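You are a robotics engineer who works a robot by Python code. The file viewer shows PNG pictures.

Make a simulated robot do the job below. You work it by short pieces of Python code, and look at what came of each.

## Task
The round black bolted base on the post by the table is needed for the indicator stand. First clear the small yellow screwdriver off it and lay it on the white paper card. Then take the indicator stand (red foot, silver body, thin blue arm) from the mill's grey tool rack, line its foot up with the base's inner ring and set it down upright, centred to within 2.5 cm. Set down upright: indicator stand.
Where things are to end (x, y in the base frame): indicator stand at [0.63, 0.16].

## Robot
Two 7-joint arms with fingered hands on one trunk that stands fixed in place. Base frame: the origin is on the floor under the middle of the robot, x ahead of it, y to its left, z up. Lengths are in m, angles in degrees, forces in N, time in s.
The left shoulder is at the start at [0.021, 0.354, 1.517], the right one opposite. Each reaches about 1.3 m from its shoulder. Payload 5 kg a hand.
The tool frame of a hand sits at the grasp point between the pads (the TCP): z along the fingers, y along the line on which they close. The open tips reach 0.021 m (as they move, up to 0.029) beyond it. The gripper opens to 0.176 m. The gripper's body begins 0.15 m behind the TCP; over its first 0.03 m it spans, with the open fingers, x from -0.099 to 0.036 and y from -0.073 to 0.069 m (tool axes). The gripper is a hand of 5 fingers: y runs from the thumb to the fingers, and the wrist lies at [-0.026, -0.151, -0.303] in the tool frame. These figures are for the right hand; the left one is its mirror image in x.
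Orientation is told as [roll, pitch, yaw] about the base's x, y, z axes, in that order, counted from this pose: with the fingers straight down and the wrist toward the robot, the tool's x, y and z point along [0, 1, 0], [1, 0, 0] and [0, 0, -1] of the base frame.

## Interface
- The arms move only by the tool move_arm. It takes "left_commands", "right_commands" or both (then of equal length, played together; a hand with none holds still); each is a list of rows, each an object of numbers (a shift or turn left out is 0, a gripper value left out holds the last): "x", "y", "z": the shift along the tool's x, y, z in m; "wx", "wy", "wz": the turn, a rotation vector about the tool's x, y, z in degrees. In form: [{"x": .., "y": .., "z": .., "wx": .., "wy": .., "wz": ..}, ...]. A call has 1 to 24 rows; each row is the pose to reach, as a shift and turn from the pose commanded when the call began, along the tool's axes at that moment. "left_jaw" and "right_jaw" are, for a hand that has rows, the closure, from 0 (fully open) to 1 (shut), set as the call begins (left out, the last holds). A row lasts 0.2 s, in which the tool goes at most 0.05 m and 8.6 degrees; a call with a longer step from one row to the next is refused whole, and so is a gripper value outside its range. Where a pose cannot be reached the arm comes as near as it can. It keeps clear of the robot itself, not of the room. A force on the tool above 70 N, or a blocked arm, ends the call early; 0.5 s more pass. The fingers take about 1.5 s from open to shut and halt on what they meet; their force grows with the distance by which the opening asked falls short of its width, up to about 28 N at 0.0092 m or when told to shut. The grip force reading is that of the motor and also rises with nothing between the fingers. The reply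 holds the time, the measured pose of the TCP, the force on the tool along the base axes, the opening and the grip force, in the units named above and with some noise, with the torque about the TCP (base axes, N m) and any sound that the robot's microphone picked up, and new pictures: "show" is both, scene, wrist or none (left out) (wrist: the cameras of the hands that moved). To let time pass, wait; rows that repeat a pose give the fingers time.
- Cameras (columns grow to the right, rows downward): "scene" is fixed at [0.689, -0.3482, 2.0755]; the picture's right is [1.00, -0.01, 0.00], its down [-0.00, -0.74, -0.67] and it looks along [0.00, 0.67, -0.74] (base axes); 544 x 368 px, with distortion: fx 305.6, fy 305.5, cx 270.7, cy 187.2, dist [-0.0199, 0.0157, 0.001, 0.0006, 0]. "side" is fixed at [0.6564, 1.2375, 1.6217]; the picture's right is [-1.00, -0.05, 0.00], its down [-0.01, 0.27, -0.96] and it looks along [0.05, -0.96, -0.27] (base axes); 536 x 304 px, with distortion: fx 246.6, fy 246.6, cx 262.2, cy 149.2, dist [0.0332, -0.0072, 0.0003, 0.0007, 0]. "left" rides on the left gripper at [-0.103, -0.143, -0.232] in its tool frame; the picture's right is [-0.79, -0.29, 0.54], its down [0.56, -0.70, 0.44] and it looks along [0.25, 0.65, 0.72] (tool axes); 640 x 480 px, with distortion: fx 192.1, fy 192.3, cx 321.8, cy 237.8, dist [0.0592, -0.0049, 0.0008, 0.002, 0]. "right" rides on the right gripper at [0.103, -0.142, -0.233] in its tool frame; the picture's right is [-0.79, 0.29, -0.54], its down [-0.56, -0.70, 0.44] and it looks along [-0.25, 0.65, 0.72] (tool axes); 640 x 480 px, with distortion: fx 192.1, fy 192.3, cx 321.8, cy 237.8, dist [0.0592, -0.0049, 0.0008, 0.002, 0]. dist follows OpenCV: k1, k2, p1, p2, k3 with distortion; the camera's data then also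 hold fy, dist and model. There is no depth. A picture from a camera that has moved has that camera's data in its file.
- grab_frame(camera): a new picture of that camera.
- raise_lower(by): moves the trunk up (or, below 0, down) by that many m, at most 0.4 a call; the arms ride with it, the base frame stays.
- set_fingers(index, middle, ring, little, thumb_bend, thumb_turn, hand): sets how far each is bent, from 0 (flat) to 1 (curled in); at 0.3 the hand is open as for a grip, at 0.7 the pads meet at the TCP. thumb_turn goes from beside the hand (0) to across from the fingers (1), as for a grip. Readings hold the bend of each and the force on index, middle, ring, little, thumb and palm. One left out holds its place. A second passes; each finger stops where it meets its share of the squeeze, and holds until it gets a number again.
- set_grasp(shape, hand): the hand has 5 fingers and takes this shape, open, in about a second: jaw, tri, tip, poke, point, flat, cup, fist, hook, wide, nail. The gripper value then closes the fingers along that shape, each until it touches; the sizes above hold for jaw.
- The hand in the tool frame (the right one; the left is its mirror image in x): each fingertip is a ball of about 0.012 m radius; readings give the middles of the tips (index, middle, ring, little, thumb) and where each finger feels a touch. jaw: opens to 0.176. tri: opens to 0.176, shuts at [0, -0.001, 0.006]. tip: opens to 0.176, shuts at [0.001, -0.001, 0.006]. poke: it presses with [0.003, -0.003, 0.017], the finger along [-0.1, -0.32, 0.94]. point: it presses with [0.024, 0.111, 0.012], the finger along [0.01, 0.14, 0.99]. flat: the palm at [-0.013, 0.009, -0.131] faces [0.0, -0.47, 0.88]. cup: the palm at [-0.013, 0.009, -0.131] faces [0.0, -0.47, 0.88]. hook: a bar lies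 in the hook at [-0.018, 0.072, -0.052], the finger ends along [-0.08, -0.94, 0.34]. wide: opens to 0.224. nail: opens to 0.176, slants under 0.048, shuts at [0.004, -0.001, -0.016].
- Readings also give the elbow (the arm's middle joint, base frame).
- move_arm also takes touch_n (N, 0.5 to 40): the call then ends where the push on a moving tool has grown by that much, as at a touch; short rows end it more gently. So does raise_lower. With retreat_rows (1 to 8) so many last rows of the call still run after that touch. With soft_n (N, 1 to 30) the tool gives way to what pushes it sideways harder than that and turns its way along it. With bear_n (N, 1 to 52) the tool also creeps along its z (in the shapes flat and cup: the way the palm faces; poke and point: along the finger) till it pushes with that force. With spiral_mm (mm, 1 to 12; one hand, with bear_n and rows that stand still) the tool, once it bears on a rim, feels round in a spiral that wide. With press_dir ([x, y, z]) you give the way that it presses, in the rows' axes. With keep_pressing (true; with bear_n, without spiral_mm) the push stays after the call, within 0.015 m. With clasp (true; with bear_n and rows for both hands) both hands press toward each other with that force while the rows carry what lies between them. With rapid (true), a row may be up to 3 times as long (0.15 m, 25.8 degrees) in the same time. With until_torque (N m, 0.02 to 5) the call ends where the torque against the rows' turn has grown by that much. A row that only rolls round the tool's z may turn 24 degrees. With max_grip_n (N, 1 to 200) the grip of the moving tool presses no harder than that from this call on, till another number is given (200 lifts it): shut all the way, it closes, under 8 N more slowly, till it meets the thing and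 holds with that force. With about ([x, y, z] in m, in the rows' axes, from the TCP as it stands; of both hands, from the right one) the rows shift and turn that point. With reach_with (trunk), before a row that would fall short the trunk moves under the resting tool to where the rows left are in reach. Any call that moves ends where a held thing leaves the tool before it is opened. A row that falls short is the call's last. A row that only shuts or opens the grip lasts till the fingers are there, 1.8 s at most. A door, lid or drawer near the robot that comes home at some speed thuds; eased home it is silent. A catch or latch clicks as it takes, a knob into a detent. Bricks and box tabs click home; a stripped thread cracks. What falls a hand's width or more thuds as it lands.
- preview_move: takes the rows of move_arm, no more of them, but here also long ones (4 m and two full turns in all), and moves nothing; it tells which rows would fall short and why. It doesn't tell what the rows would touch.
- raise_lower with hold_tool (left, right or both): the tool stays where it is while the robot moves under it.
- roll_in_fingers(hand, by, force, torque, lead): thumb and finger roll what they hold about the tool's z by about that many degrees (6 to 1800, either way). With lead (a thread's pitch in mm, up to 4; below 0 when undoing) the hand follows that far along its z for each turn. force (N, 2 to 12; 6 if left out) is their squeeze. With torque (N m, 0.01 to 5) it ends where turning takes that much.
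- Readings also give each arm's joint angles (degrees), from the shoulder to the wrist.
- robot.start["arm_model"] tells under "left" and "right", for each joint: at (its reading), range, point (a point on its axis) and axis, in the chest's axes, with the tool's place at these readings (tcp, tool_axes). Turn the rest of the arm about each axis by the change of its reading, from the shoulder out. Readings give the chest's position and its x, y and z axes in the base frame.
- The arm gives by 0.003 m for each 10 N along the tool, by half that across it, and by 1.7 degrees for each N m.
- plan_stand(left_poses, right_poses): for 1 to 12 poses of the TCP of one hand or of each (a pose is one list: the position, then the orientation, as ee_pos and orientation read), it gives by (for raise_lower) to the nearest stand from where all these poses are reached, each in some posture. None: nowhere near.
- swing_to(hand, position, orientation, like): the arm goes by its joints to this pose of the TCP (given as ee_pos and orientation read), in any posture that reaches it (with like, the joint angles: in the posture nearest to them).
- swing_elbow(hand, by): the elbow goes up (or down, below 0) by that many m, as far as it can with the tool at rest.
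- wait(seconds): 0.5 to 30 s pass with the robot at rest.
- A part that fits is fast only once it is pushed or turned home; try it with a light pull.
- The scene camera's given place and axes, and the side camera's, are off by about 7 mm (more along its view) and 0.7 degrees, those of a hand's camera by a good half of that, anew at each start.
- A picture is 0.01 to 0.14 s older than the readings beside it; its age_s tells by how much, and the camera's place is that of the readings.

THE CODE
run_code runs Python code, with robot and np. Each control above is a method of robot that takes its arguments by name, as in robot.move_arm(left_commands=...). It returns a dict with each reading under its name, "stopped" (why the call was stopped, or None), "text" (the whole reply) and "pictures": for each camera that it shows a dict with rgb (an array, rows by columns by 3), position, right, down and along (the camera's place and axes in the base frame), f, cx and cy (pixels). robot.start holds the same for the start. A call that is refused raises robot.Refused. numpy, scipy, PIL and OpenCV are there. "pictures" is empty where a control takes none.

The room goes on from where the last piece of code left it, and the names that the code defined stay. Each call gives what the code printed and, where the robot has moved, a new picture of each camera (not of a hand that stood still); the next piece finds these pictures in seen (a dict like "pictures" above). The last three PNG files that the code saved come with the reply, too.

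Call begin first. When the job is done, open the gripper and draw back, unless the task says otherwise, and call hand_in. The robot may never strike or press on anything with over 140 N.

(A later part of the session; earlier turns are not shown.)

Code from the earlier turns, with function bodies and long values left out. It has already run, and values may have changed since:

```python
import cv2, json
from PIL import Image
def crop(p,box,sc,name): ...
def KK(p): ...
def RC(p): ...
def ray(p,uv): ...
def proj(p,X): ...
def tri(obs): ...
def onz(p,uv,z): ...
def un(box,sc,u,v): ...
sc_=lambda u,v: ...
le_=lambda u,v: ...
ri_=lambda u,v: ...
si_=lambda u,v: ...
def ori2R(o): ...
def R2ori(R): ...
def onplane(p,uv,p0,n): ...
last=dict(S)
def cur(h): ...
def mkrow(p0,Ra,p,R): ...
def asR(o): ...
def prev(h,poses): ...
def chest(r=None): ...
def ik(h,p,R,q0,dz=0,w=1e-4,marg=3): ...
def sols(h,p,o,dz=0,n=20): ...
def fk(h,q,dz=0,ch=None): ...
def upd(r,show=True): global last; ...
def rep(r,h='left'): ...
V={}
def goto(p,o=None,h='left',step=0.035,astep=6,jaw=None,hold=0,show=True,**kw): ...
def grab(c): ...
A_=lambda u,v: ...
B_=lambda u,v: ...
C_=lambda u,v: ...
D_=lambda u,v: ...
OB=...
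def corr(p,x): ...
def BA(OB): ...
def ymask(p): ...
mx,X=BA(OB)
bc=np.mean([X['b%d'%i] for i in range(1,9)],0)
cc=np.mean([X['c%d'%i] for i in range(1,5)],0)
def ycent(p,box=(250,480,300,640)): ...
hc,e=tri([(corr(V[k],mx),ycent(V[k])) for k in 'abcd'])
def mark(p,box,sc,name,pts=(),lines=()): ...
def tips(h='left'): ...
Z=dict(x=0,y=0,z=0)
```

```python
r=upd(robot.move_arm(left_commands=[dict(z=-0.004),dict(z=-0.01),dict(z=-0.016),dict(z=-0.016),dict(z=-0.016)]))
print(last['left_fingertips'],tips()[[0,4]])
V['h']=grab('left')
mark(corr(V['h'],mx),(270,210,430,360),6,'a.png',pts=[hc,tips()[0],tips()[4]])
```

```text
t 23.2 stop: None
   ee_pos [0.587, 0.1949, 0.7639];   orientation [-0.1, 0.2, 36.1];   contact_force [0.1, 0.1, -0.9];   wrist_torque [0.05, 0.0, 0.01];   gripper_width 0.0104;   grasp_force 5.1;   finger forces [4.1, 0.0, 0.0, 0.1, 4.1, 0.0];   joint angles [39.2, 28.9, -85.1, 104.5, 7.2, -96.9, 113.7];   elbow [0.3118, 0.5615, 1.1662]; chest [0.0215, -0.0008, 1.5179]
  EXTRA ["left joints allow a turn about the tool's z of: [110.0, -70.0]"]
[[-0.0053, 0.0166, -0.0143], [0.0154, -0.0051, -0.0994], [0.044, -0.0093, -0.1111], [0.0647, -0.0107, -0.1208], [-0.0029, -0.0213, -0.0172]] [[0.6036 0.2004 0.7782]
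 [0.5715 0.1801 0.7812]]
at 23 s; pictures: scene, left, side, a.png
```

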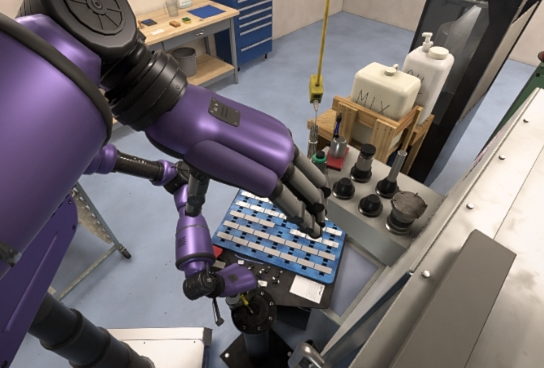

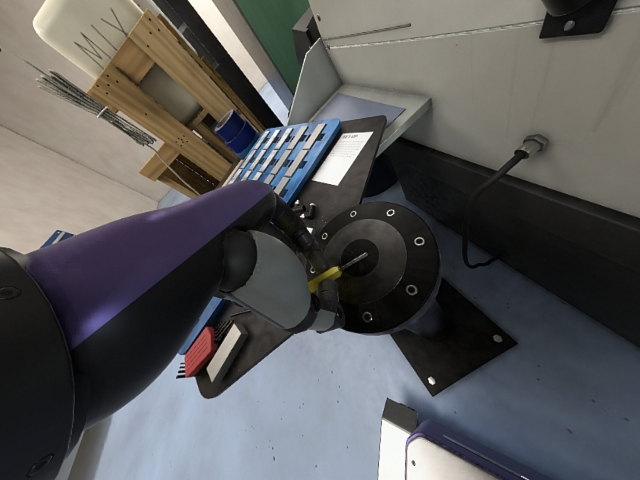

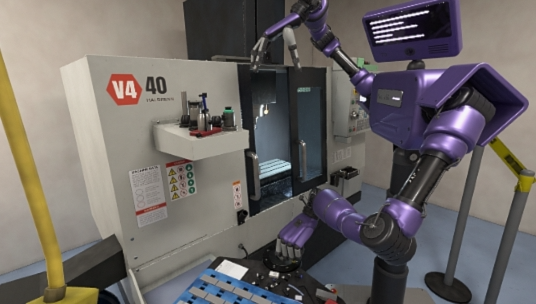

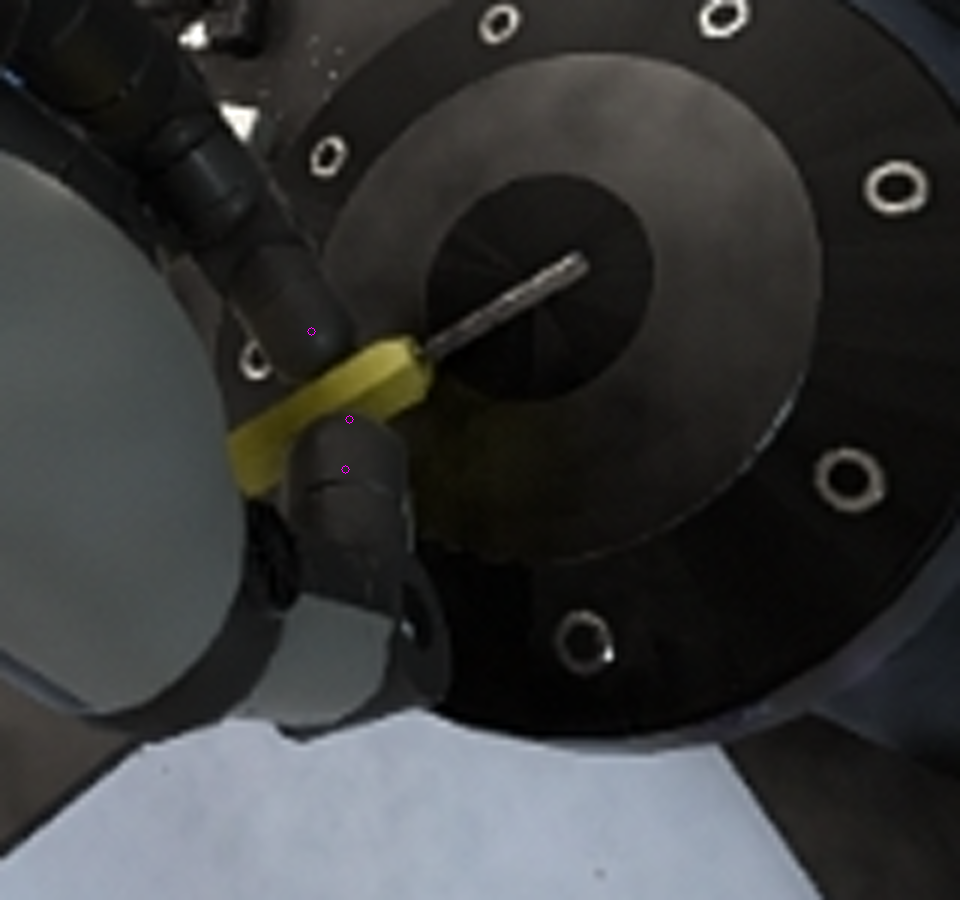

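```python
prev('left',[([0.587,0.195,0.80],[0,0,36]),([0.72,0.22,0.80],[0,0,40]),([0.861,0.254,0.80],[0,0,45]),([0.861,0.254,0.735],[0,0,45])])
r=goto([0.587,0.195,0.805],[0,0,36],step=0.008)
if not r['stopped'] and r['left_finger forces'][4]>2:
    r=goto([0.861,0.254,0.80],[0,0,45],step=0.013,hold=2)
V['i']=grab('left')
mark(corr(V['i'],mx),(250,190,430,360),6,'a.png',pts=[cc,tips()[0],tips()[4]]+[X['c%d'%i] for i in range(1,5)])
```

```text
every row is in reach
left fingertips at the last pose, as now bent (base frame): [[0.877, 0.26, 0.752], [0.847, 0.258, 0.837], [0.824, 0.276, 0.85], [0.808, 0.289, 0.859], [0.849, 0.235, 0.755]]
t 24.9 stop: None
   ee_pos [0.5873, 0.1933, 0.8065];   orientation [0.3, -0.3, 36.1];   contact_force [-0.7, -0.4, 0.0];   wrist_torque [0.0, -0.01, 0.03];   gripper_width 0.0104;   grasp_force 4.7;   finger forces [4.1, 0.0, 0.0, 0.0, 4.0, 0.1];   joint angles [40.8, 29.5, -83.9, 108.5, 8.9, -101.0, 112.6];   elbow [0.3199, 0.5691, 1.1748]; chest [0.0213, -0.0008, 1.5187]
  EXTRA ["left joints allow a turn about the tool's z of: [110.0, -60.0]"]
t 26.3 stop: stopped in row 5 (left hand): the held thing left the tool; the commanded pose is now the measured one
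   ee_pos [0.6274, 0.2039, 0.8057];   orientation [0.4, 0.1, 37.0];   contact_force [0.3, -0.3, 0.7];   wrist_torque [-0.02, -0.03, -0.02];   gripper_width 0.0;   grasp_force 1.1;   finger forces [0.0, 0.0, 0.1, 0.0, 0.0, 0.0];   joint angles [42.5, 29.0, -82.1, 104.5, 10.9, -98.7, 110.7];   elbow [0.3276, 0.5658, 1.1848]; chest [0.0218, -0.0003, 1.5162]
  EXTRA ["left joints allow a turn about the tool's z of: [100.0, -70.0]", 'stopped in row 5 (left hand): the held thing left the tool; the commanded pose is now the measured one']
at 26 s; pictures: scene, left, side, a.png
```

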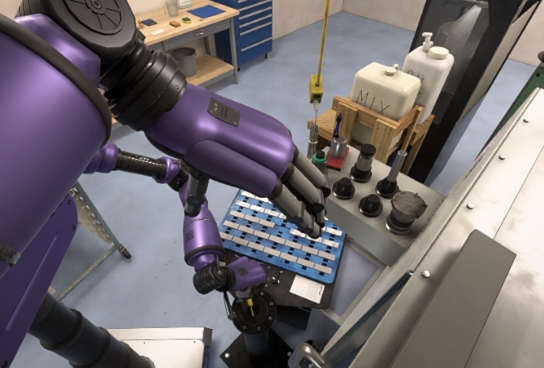

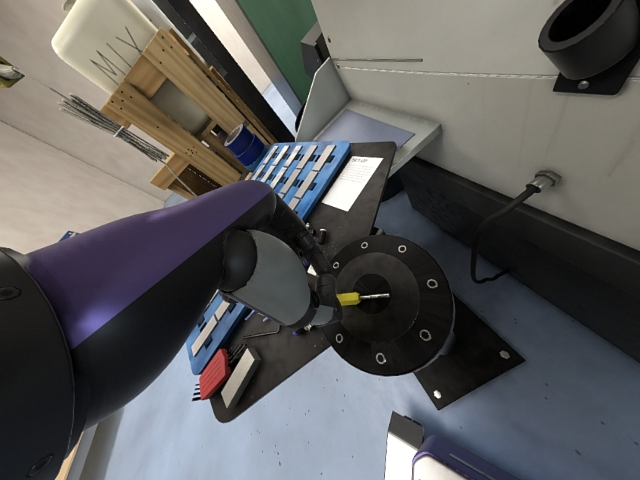

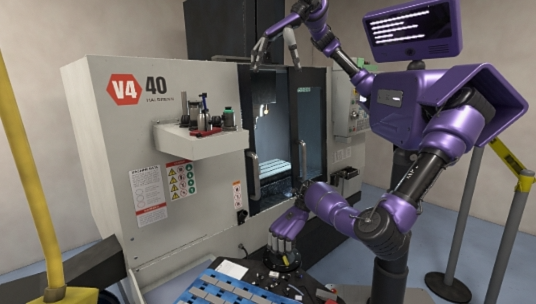

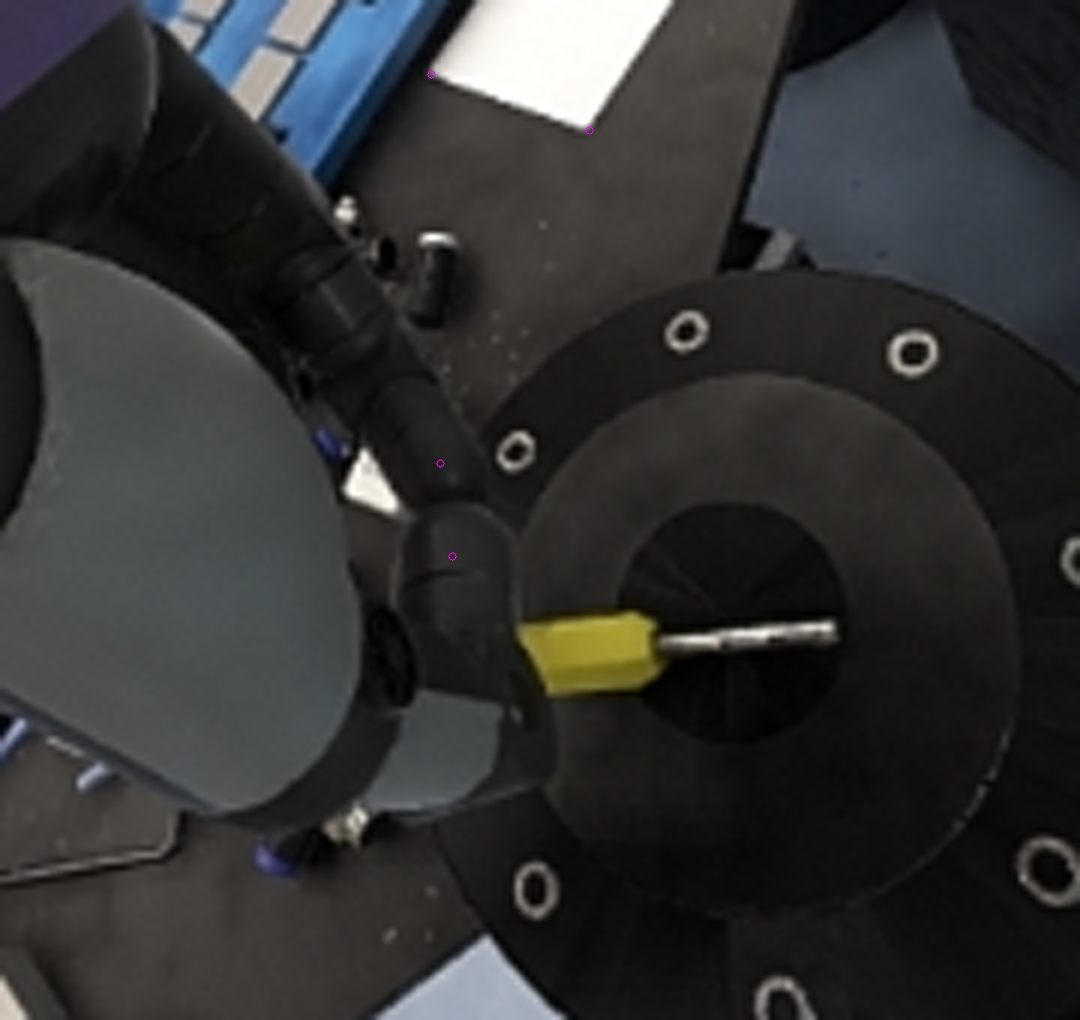

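```python
goto([0.62,0.23,0.86],[0,0,15],jaw=0.6,hold=2)
r=upd(robot.set_grasp(shape='tri',hand='left'),False);print(r['left_fingertips'])
V['j']=grab('left')
for j in (0.7,0.8,0.87,0.92):
    r=upd(robot.move_arm(left_commands=[Z]*4,left_jaw=j),False);print(j,r['left_gripper_width'],r['left_fingertips'],r['left_bend'])
goto([0.69,0.28,0.86],[0,0,5],hold=2,jaw=0.8)
V['k']=grab('left')
crop(V['j'],(300,200,500,380),5,'a.png')
crop(V['k'],(330,220,570,420),5,'b.png')
```

```text
t 27.7 stop: None
   ee_pos [0.6196, 0.2288, 0.8614];   orientation [0.1, 0.0, 14.9];   contact_force [0.1, 0.1, 0.7];   wrist_torque [0.0, 0.03, 0.03];   gripper_width 0.0705;   grasp_force 0.0;   finger forces [0.0, 0.1, 0.0, 0.0, 0.0, 0.0];   joint angles [47.1, 40.8, -85.0, 116.6, 12.6, -85.8, 95.1];   elbow [0.318, 0.6514, 1.2455]; chest [0.0229, -0.0001, 1.5151]
  EXTRA ["left joints allow a turn about the tool's z of: [80.0, -80.0]"]
[[-0.0129, 0.0947, 0.0071], [0.0157, 0.0891, 0.0074], [0.0443, -0.0122, -0.0967], [0.0641, -0.014, -0.1087], [0.0007, -0.1015, 0.0038]]
0.7 0.0516 [[-0.015, 0.0389, 0.0075], [0.0149, 0.0389, 0.006], [0.0434, -0.0128, -0.0965], [0.0636, -0.0147, -0.1079], [0.0, -0.0413, 0.0051]] [0.58, 0.58, 0.95, 0.96, 0.59, 1.0]
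0.8 0.0341 [[-0.0149, 0.0303, 0.0072], [0.0153, 0.0295, 0.007], [0.0431, -0.0129, -0.0972], [0.0638, -0.0152, -0.1098], [0.0002, -0.0321, 0.0048]] [0.62, 0.62, 0.95, 0.96, 0.62, 1.0]
0.87 0.0236 [[-0.0147, 0.0239, 0.0073], [0.0152, 0.0238, 0.0073], [0.0438, -0.013, -0.0969], [0.0624, -0.0146, -0.1082], [0.0001, -0.0254, 0.0051]] [0.65, 0.65, 0.95, 0.96, 0.65, 1.0]
0.92 0.0147 [[-0.0148, 0.0196, 0.0061], [0.0149, 0.0195, 0.0073], [0.0438, -0.013, -0.0969], [0.064, -0.0144, -0.1079], [0.0003, -0.0208, 0.0045]] [0.67, 0.67, 0.95, 0.96, 0.67, 1.0]
t 37.5 stop: None
   ee_pos [0.6893, 0.2812, 0.859];   orientation [-0.2, 0.0, 5.3];   contact_force [0.0, 0.6, 0.3];   wrist_torque [0.05, 0.01, 0.04];   gripper_width 0.0344;   grasp_force 0.0;   finger forces [0.0, 0.0, 0.1, 0.0, 0.1, 0.1];   joint angles [51.5, 46.3, -85.2, 110.1, 18.1, -68.8, 83.1];   elbow [0.3141, 0.69, 1.2861]; chest [0.0223, -0.0, 1.5156]
  EXTRA ["left joints allow a turn about the tool's z of: [50.0, -110.0]"]
at 37 s; pictures: scene, left, side, a.png, b.png
```

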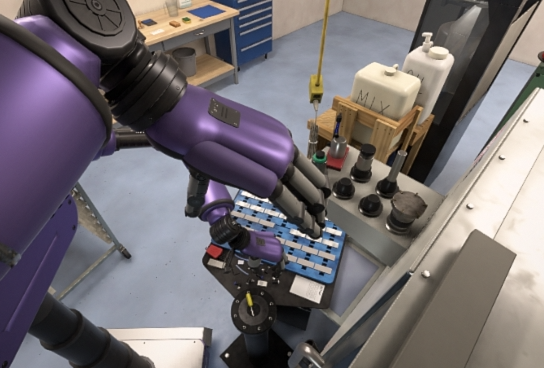

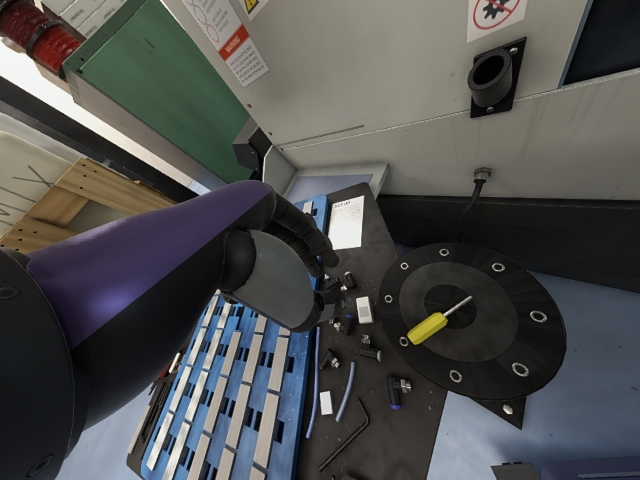

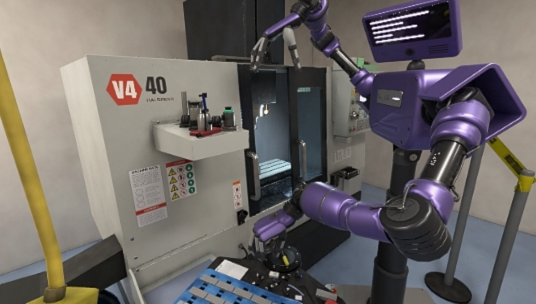

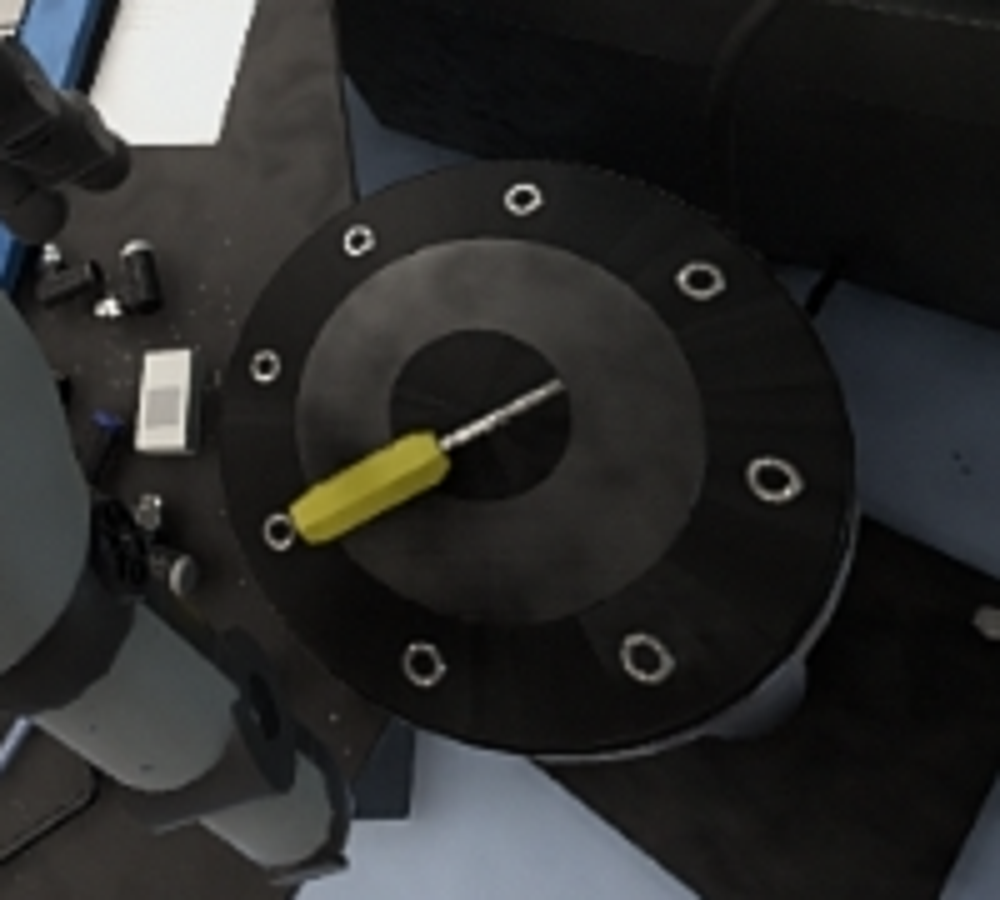

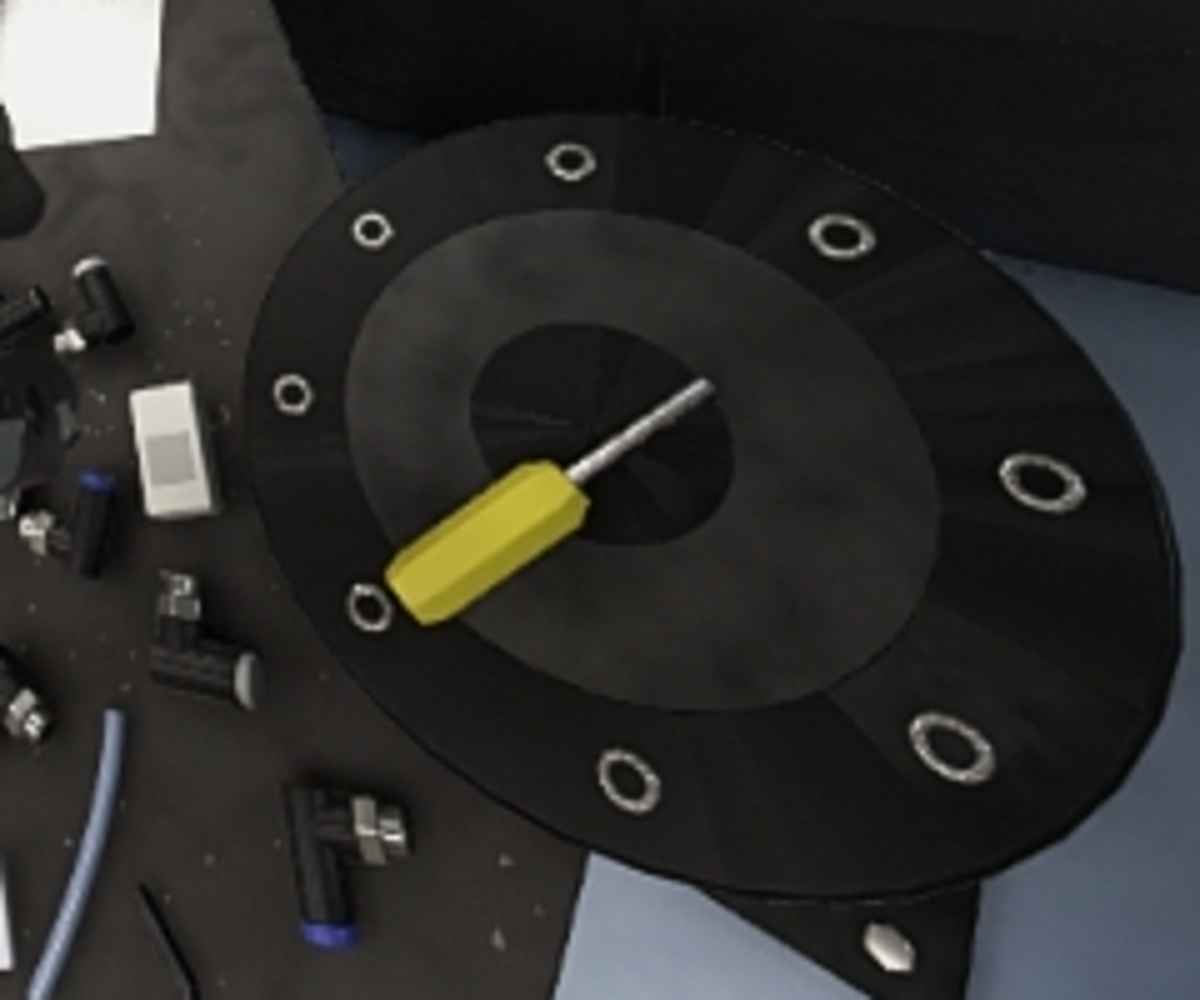

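```python
def sdpose(views,z=0.7607):
    out=[]
    for k in views:
        m=ymask(V[k]);m[:200]=0;m[:,:300]=0
        yy,xx=np.nonzero(m);Pp=np.array([onz(corr(V[k],mx),(x,y),z) for x,y in zip(xx,yy)])[:,:2]
        u,s,vt=np.linalg.svd(Pp-Pp.mean(0),full_matrices=False);t=(Pp-Pp.mean(0))@vt.T
        a=np.degrees(np.arctan2(vt[0,1],vt[0,0]))%180
        print(k,Pp.mean(0),a,np.ptp(t,axis=0));out.append([*Pp.mean(0),a])
    return np.mean(out,0)
sp=sdpose('jk')
hc=np.array([sp[0],sp[1],0.7607]);yaw=sp[2]-90
u_sd=-np.array([np.cos(np.radians(sp[2])),np.sin(np.radians(sp[2])),0])
G=hc+0.002*u_sd;O=[0,-3,yaw];print(G,O)
goto([G[0],G[1],0.82],O,hold=1)
goto([G[0],G[1],0.795],O,step=0.01,hold=2)
print(tips()[[0,1,4]])
V['l']=grab('left')
mark(corr(V['l'],mx),(270,210,430,360),6,'a.png',pts=[hc,tips()[0],tips()[1],tips()[4]])
```

```text
j [0.6083 0.1972] 104.1386075589841 [0.0582 0.0182]
k [0.6077 0.1972] 104.39876442689054 [0.057  0.0182]
[0.6085 0.1953 0.7607] [0, -3, np.float64(14.268685992937321)]
t 38.9 stop: None
   ee_pos [0.6081, 0.1942, 0.82];   orientation [0.5, -3.3, 14.0];   contact_force [0.2, 0.4, -0.9];   wrist_torque [-0.07, 0.04, 0.02];   gripper_width 0.0343;   grasp_force 0.1;   finger forces [0.0, 0.0, 0.1, 0.1, 0.0, 0.0];   joint angles [43.9, 35.8, -88.0, 112.9, 4.4, -86.5, 97.9];   elbow [0.3143, 0.6174, 1.2106]; chest [0.0223, 0.0002, 1.5161]
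  EXTRA ["left joints allow a turn about the tool's z of: [90.0, -50.0]"]
t 40.3 stop: None
   ee_pos [0.6081, 0.1957, 0.794];   orientation [-0.2, -2.8, 14.4];   contact_force [0.2, 0.6, -0.4];   wrist_torque [-0.01, 0.02, -0.02];   gripper_width 0.0343;   grasp_force 0.1;   finger forces [0.0, 0.0, 0.0, 0.0, 0.0, 0.0];   joint angles [42.9, 35.6, -88.6, 110.4, 3.4, -83.8, 99.1];   elbow [0.3139, 0.6134, 1.2018]; chest [0.0227, 0.0, 1.5158]
  EXTRA ["left joints allow a turn about the tool's z of: [90.0, -90.0]"]
[[0.6413 0.1885 0.788 ]
 [0.6329 0.2181 0.7881]
 [0.5783 0.1881 0.7872]]
at 40 s; pictures: scene, left, side, a.png
```

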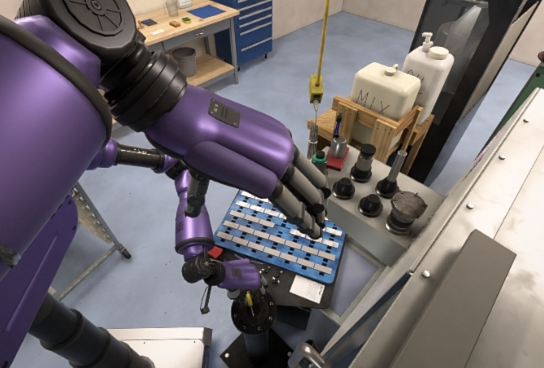

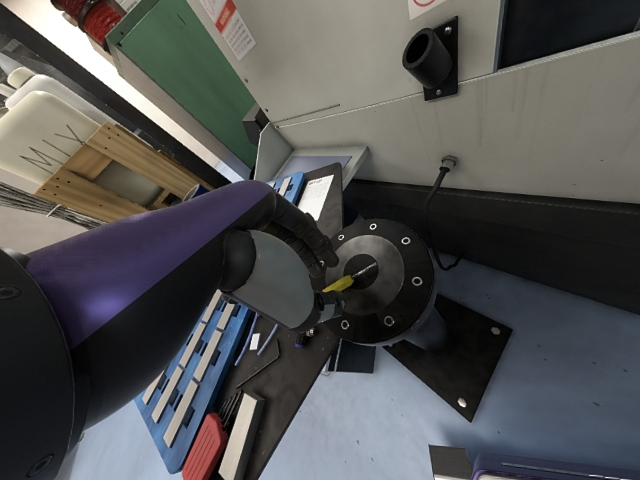

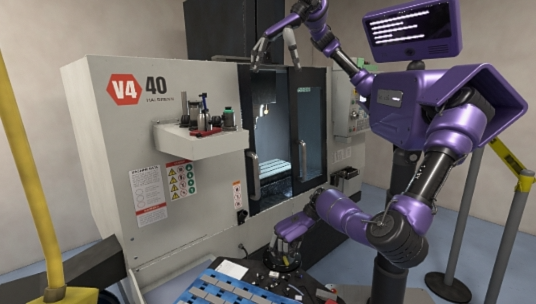

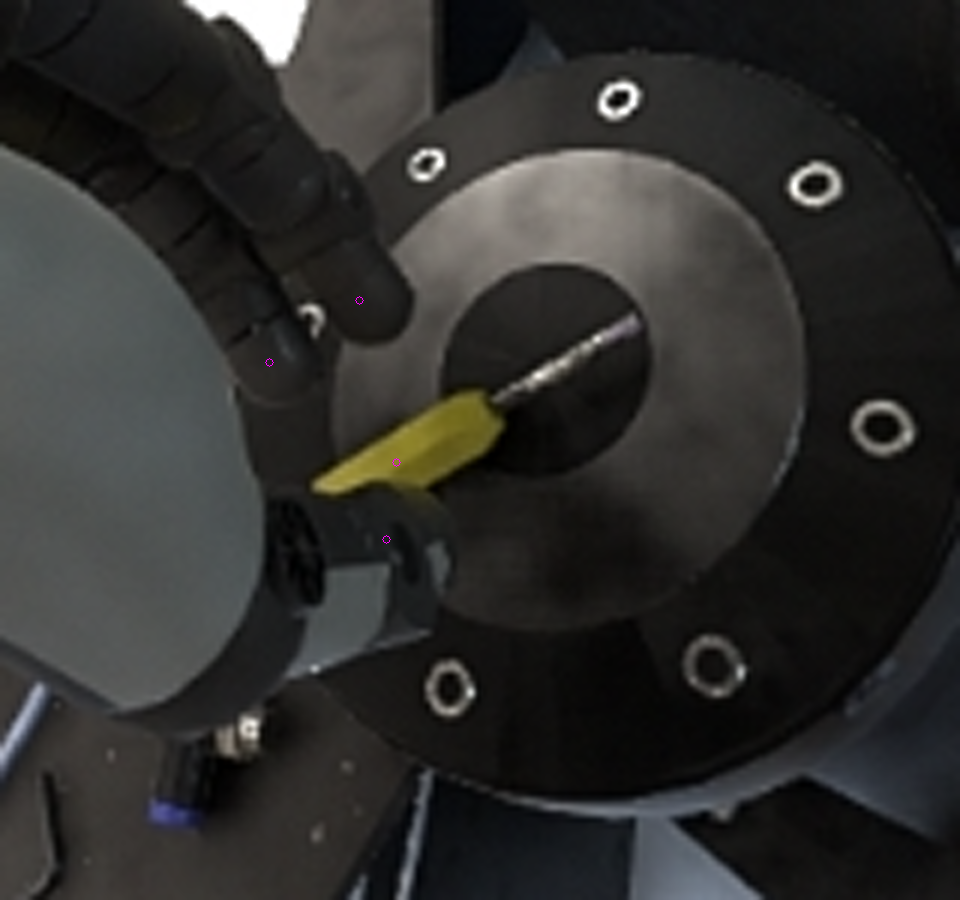

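```python
goto([G[0]-0.0005,G[1],0.786],O,step=0.004,jaw=0.84,hold=2)
goto([G[0]-0.0005,G[1],0.766],O,step=0.002,touch_n=2.5)
print(tips()[[0,1,4]])
r=upd(robot.move_arm(left_commands=[Z]*5,bear_n=4))
print(last['left_fingertips'],tips()[[0,1,4]])
V['m']=grab('left')
mark(corr(V['m'],mx),(270,210,430,360),6,'a.png',pts=[hc,tips()[0],tips()[1],tips()[4]])
```

```text
t 41.5 stop: None
   ee_pos [0.6078, 0.1938, 0.7857];   orientation [-0.2, -2.8, 14.4];   contact_force [0.5, -0.7, -0.8];   wrist_torque [-0.01, 0.0, 0.02];   gripper_width 0.0277;   grasp_force 0.1;   finger forces [0.0, 0.0, 0.0, 0.0, 0.0, 0.0];   joint angles [42.4, 35.4, -88.6, 109.6, 2.9, -83.2, 99.2];   elbow [0.3078, 0.6116, 1.2006]; chest [0.0227, -0.0001, 1.5158]
  EXTRA ["left joints allow a turn about the tool's z of: [90.0, -90.0]"]
t 43.5 stop: stopped in row 7 (left hand): the force on the tool changed by as much as was asked; the commanded pose now lies on the row's line, as far along as the tool got
   ee_pos [0.6092, 0.1957, 0.7761];   orientation [-0.2, -2.8, 14.4];   contact_force [-1.1, -0.6, -1.1];   wrist_torque [0.01, -0.01, 0.03];   gripper_width 0.0281;   grasp_force 0.0;   finger forces [0.0, 0.0, 0.0, 0.0, 0.1, 0.0];   joint angles [41.8, 35.2, -88.5, 108.3, 2.4, -82.2, 99.3];   elbow [0.3069, 0.61, 1.1943]; chest [0.0226, -0.0001, 1.5158]
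  EXTRA ["left joints allow a turn about the tool's z of: [90.0, -60.0]", "stopped in row 7 (left hand): the force on the tool changed by as much as was asked; the commanded pose now lies on the row's line, as far along as the tool got"]
[[0.6386 0.1877 0.7706]
 [0.6312 0.2167 0.77  ]
 [0.5827 0.1891 0.7698]]
t 44.6 stop: None
   ee_pos [0.609, 0.1959, 0.7756];   orientation [-0.1, -3.1, 14.2];   contact_force [-0.3, -1.2, 4.8];   wrist_torque [-0.08, 0.12, 0.01];   gripper_width 0.0286;   grasp_force 0.1;   finger forces [0.0, 0.0, 0.0, 0.0, 4.3, 0.1];   joint angles [41.7, 35.1, -88.6, 108.3, 2.1, -82.3, 99.2];   elbow [0.3075, 0.6104, 1.1907]; chest [0.0224, -0.0003, 1.5158]
  EXTRA ["left joints allow a turn about the tool's z of: [90.0, -60.0]"]
[[-0.015, 0.0262, 0.0068], [0.0149, 0.0262, 0.0073], [0.0428, -0.0116, -0.097], [0.0643, -0.015, -0.1075], [0.0002, -0.0276, 0.005]] [[0.6384 0.1879 0.7703]
 [0.6311 0.2168 0.7697]
 [0.5825 0.1894 0.7691]]
at 45 s; pictures: scene, left, side, a.png
```

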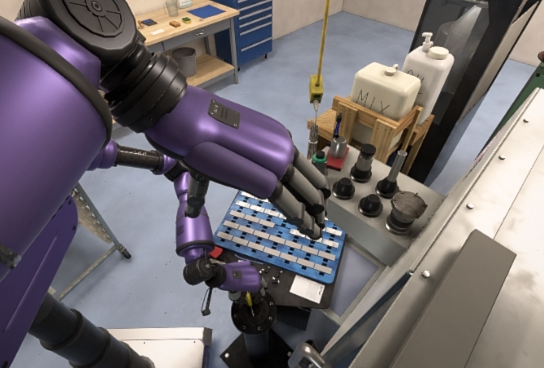

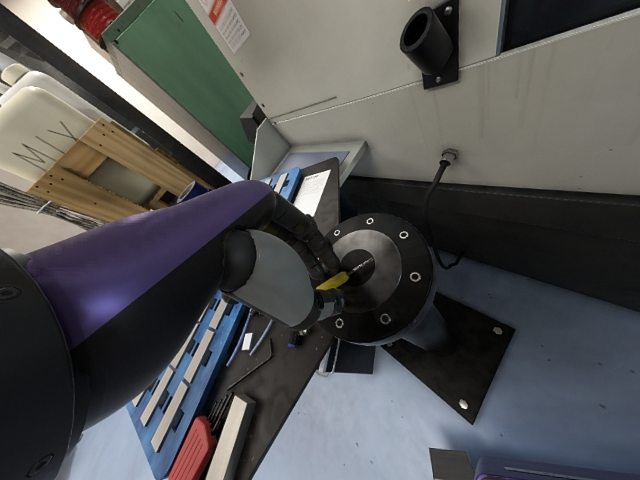

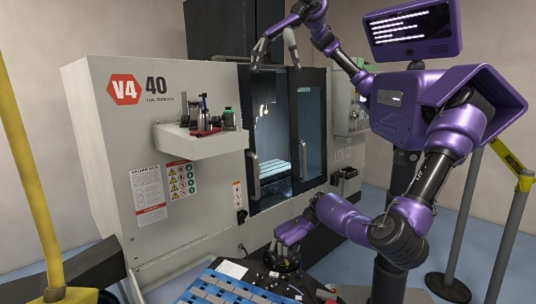

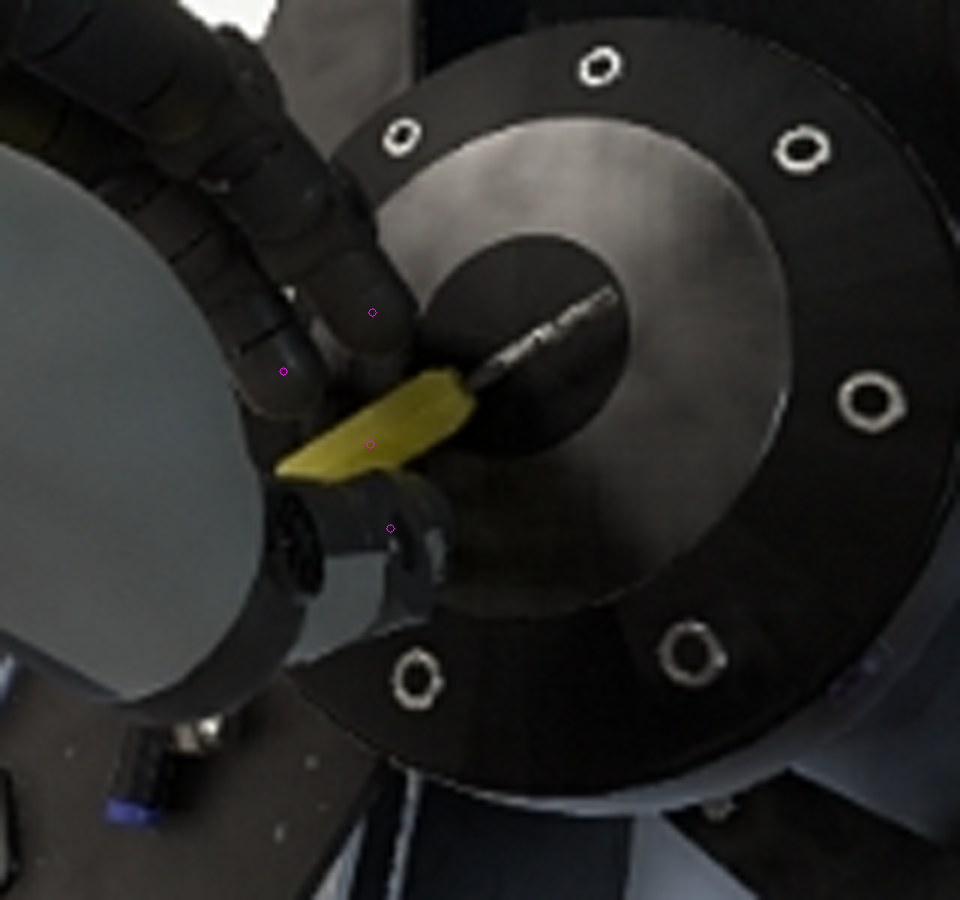

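```python
p,R=cur('left')
# rotation about tool x that lowers +y side: +y -> +z(tool, down) is positive wx
for i in range(3):
    r=upd(robot.move_arm(left_commands=[dict(wx=1),dict(wx=2),dict(wx=2),dict(wx=2)],about=[0,-0.0276,0.018],bear_n=4),False)
    print(r['left_orientation'],r['left_finger forces'],r['left_contact_force'],tips()[[0,1,4],2])
    if max(r['left_finger forces'][:2])>0.7: break
V['m']=grab('left')
mark(corr(V['m'],mx),(270,210,430,360),6,'a.png',pts=[hc,tips()[0],tips()[1],tips()[4]])
print(tips()[[0,1,4]])
```

```text
[-0.1, -1.0, 14.1] [0.0, 0.1, 0.0, 0.0, 3.8, 0.1] [0.7, -1.4, 4.2] [0.7693 0.7687 0.7689]
[0.1, 0.6, 14.3] [3.7, 0.1, 0.0, 0.1, 0.0, 0.1] [0.0, 0.7, 3.2] [0.7679 0.767  0.7705]
[[0.6385 0.1877 0.7679]
 [0.6318 0.2174 0.767 ]
 [0.581  0.1882 0.7705]]
at 47 s; pictures: scene, left, side, a.png
```

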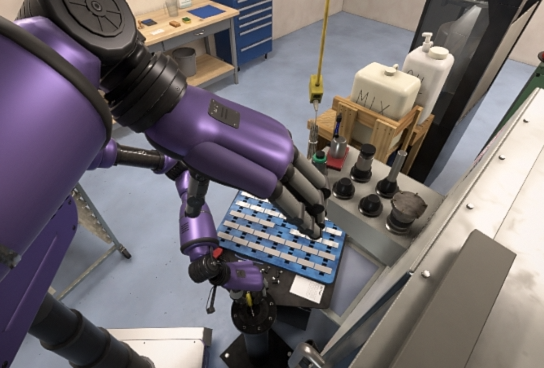

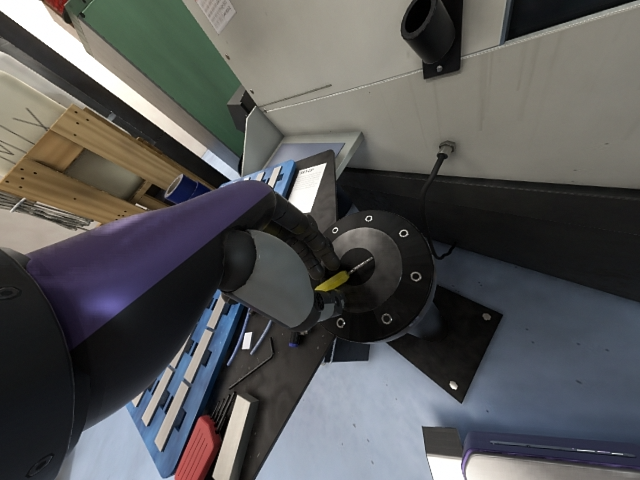

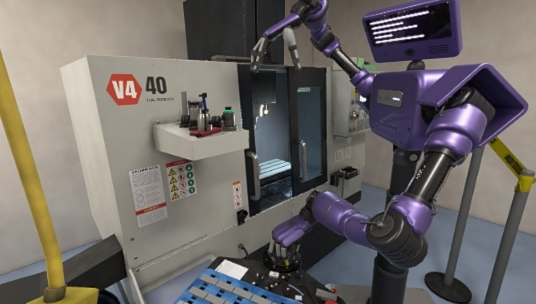

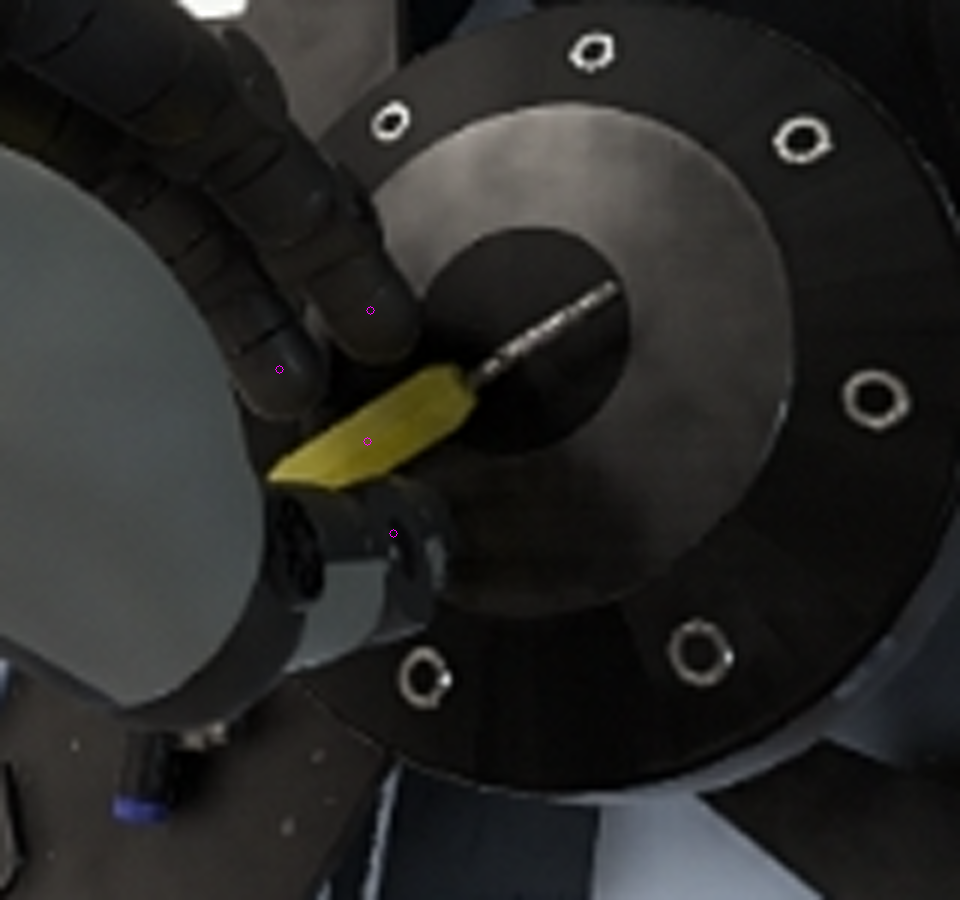

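```python
# roll about tool y so that +x (middle finger) goes down: +x -> +z is negative wy
r=upd(robot.move_arm(left_commands=[dict(wx=-0.6,wy=-2),dict(wx=-1.2,wy=-4),dict(wx=-1.2,wy=-4),dict(wx=-1.2,wy=-4)],about=[-0.015,0.026,0.02],bear_n=4),False)
print(r['left_orientation'],r['left_finger forces'],r['left_contact_force'],tips()[[0,1,4]])
r=upd(robot.move_arm(left_commands=[Z]*8,bear_n=4,left_jaw=1.0,max_grip_n=6))
print(last['left_fingertips'],tips()[[0,1,4]])
V['n']=grab('left')
p,R=cur('left')
goto(p+[0,0,0.008],R,step=0.003,hold=2)
print(last['left_fingertips'],tips()[[0,1,4]])
V['o']=grab('left')
mark(corr(V['n'],mx),(270,210,430,360),6,'a.png',pts=[hc,])
mark(corr(V['o'],mx),(270,210,430,360),6,'b.png',pts=[hc,tips()[0],tips()[1],tips()[4]])
```

```text
[-3.9, -0.5, 14.1] [0.0, 3.4, 0.0, 0.0, 1.9, 0.1] [-0.5, 0.0, 4.3] [[0.6392 0.189  0.7664]
 [0.6318 0.2182 0.7652]
 [0.5829 0.1904 0.7673]]
t 50.2 stop: None
   ee_pos [0.6102, 0.1977, 0.7723];   orientation [-3.9, -0.5, 14.2];   contact_force [-0.7, 0.9, 6.2];   wrist_torque [0.02, 0.0, -0.02];   gripper_width 0.0119;   grasp_force 5.7;   finger forces [3.1, 5.3, 0.0, 0.0, 8.6, 0.0];   joint angles [40.7, 37.5, -86.4, 108.7, 4.6, -76.9, 99.2];   elbow [0.2976, 0.6287, 1.198]; chest [0.0223, -0.0001, 1.5158]
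  EXTRA ["left joints allow a turn about the tool's z of: [90.0, -100.0]"]
[[-0.0153, 0.0168, 0.0072], [0.015, 0.0184, 0.0057], [0.0429, -0.0096, -0.1133], [0.0645, -0.01, -0.123], [0.0004, -0.0203, 0.0052]] [[0.6304 0.1866 0.7663]
 [0.6245 0.2164 0.7658]
 [0.5906 0.1928 0.7669]]
t 51.5 stop: None
   ee_pos [0.6108, 0.1972, 0.7796];   orientation [-3.9, -0.5, 14.1];   contact_force [-0.6, -0.1, -0.6];   wrist_torque [0.02, 0.04, -0.01];   gripper_width 0.0122;   grasp_force 6.0;   finger forces [3.2, 2.5, 0.0, 0.0, 5.7, 0.0];   joint angles [40.9, 37.7, -86.1, 109.3, 4.9, -77.4, 98.9];   elbow [0.2968, 0.6316, 1.1971]; chest [0.0227, -0.0001, 1.5158]
  EXTRA ["left joints allow a turn about the tool's z of: [90.0, -100.0]"]
[[-0.0153, 0.0168, 0.0072], [0.0154, 0.0193, 0.0056], [0.0444, -0.0081, -0.1142], [0.0651, -0.0087, -0.1236], [0.0004, -0.0203, 0.0052]] [[0.631  0.186  0.7736]
 [0.6259 0.2164 0.7731]
 [0.5911 0.1923 0.7742]]
at 51 s; pictures: scene, left, side, a.png, b.png
```

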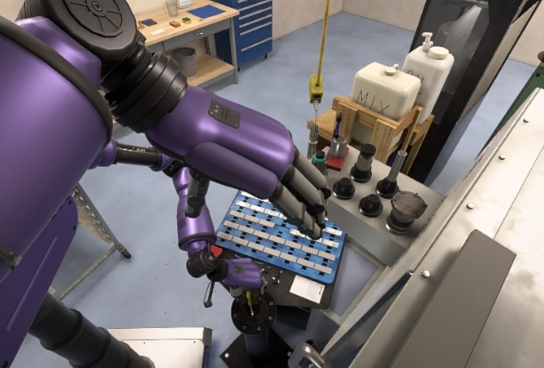

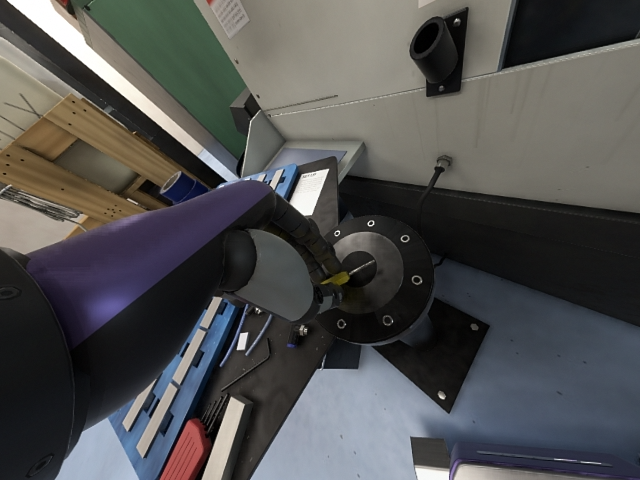

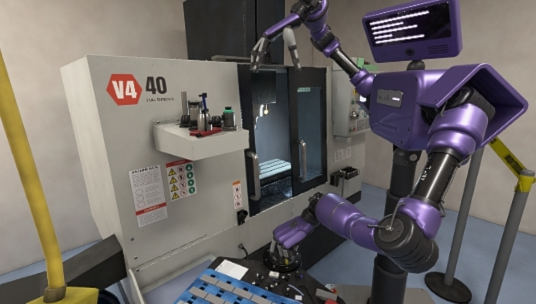

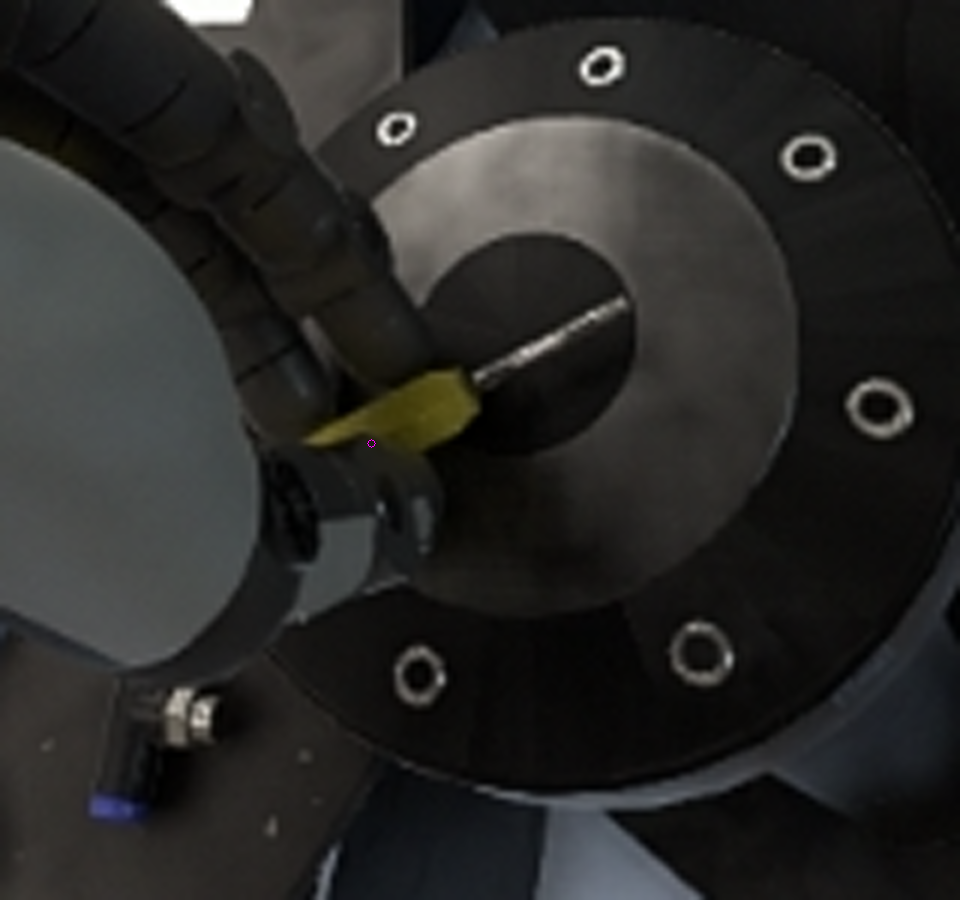

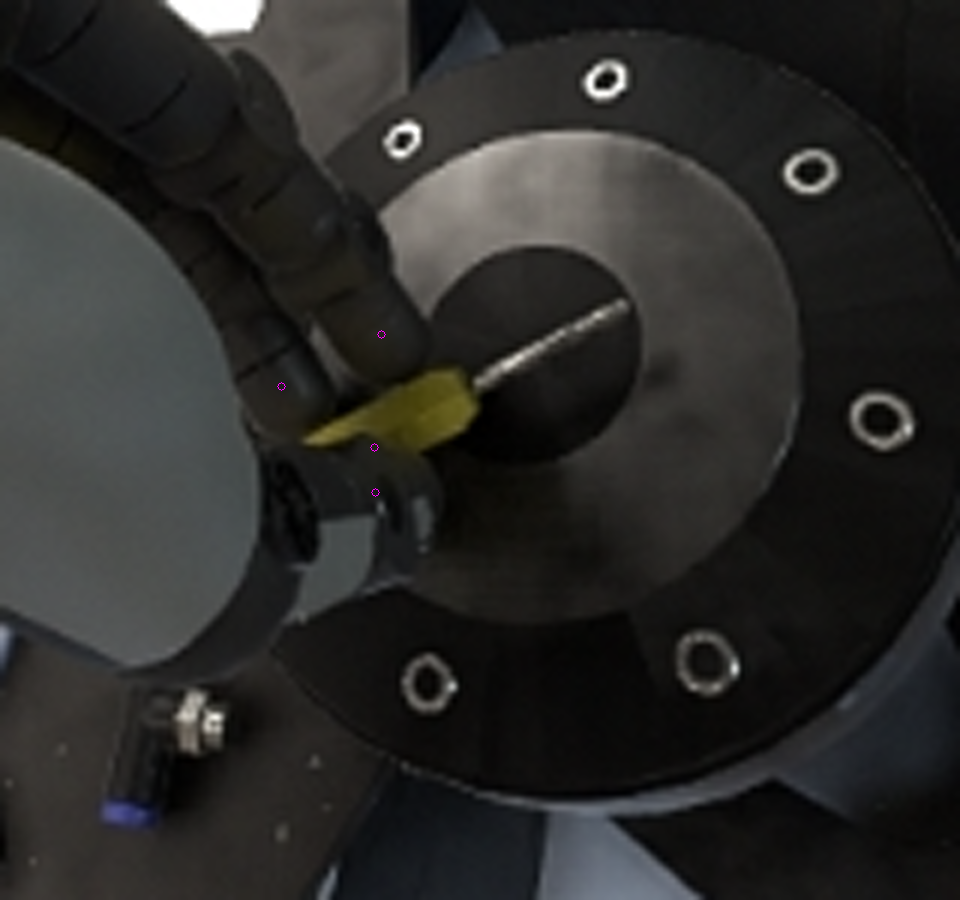

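```python
pc=corr(V['c'],mx)
for nm,uv in dict(e1=(370,315),e2=(240,35),fit1=(170,385),fit1b=(190,435),fit2=(80,400),box=(258,478),box2=(283,580),blue1=(75,80),blue2=(50,480)).items():
    print(nm,onz(pc,un((320,180),4,*uv),0.7405 if nm[0]=='e' else 0.748))
def yc():
    p=grab('left');m=ymask(p);m[:240]=0;m[:,:300]=0;m[330:]=0;m[:,400:]=0
    yy,xx=np.nonzero(m);return len(xx),round(xx.mean(),2),round(yy.mean(),2)
print(yc())
r=goto([0.675,0.190,0.781],[-3.9,-0.5,24],step=0.01,astep=2,hold=2)
print(last['left_fingertips'],yc())
V['p']=grab('left')
mark(corr(V['p'],mx),(270,210,430,360),6,'a.png')
```

```text
e1 [0.7345 0.182  0.7405]
e2 [0.9394 0.1593 0.7405]
fit1 [0.7425 0.283  0.748 ]
fit1b [0.7143 0.283  0.748 ]
fit2 [0.7577 0.3336 0.748 ]
box [0.6833 0.2609 0.748 ]
box2 [0.6414 0.269  0.748 ]
blue1 [0.9813 0.2657 0.748 ]
blue2 [0.7238 0.3637 0.748 ]
(64, np.float64(339.48), np.float64(278.25))
t 53.4 stop: None
   ee_pos [0.6744, 0.1894, 0.7819];   orientation [-4.1, -0.2, 24.2];   contact_force [-0.9, -0.4, -0.9];   wrist_torque [-0.02, 0.0, 0.01];   gripper_width 0.0122;   grasp_force 6.3;   finger forces [3.2, 2.6, 0.0, 0.0, 5.6, 0.0];   joint angles [42.3, 31.7, -81.9, 101.0, 8.2, -81.5, 101.9];   elbow [0.3239, 0.5852, 1.1894]; chest [0.0226, 0.0, 1.5156]
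  EXTRA ["left joints allow a turn about the tool's z of: [90.0, -100.0]"]
[[-0.0153, 0.0168, 0.0072], [0.0154, 0.0193, 0.0056], [0.0444, -0.0081, -0.1142], [0.0647, -0.0099, -0.1234], [0.0004, -0.0203, 0.0052]] (30, np.float64(339.63), np.float64(275.97))
at 53 s; pictures: scene, left, side, a.png
```

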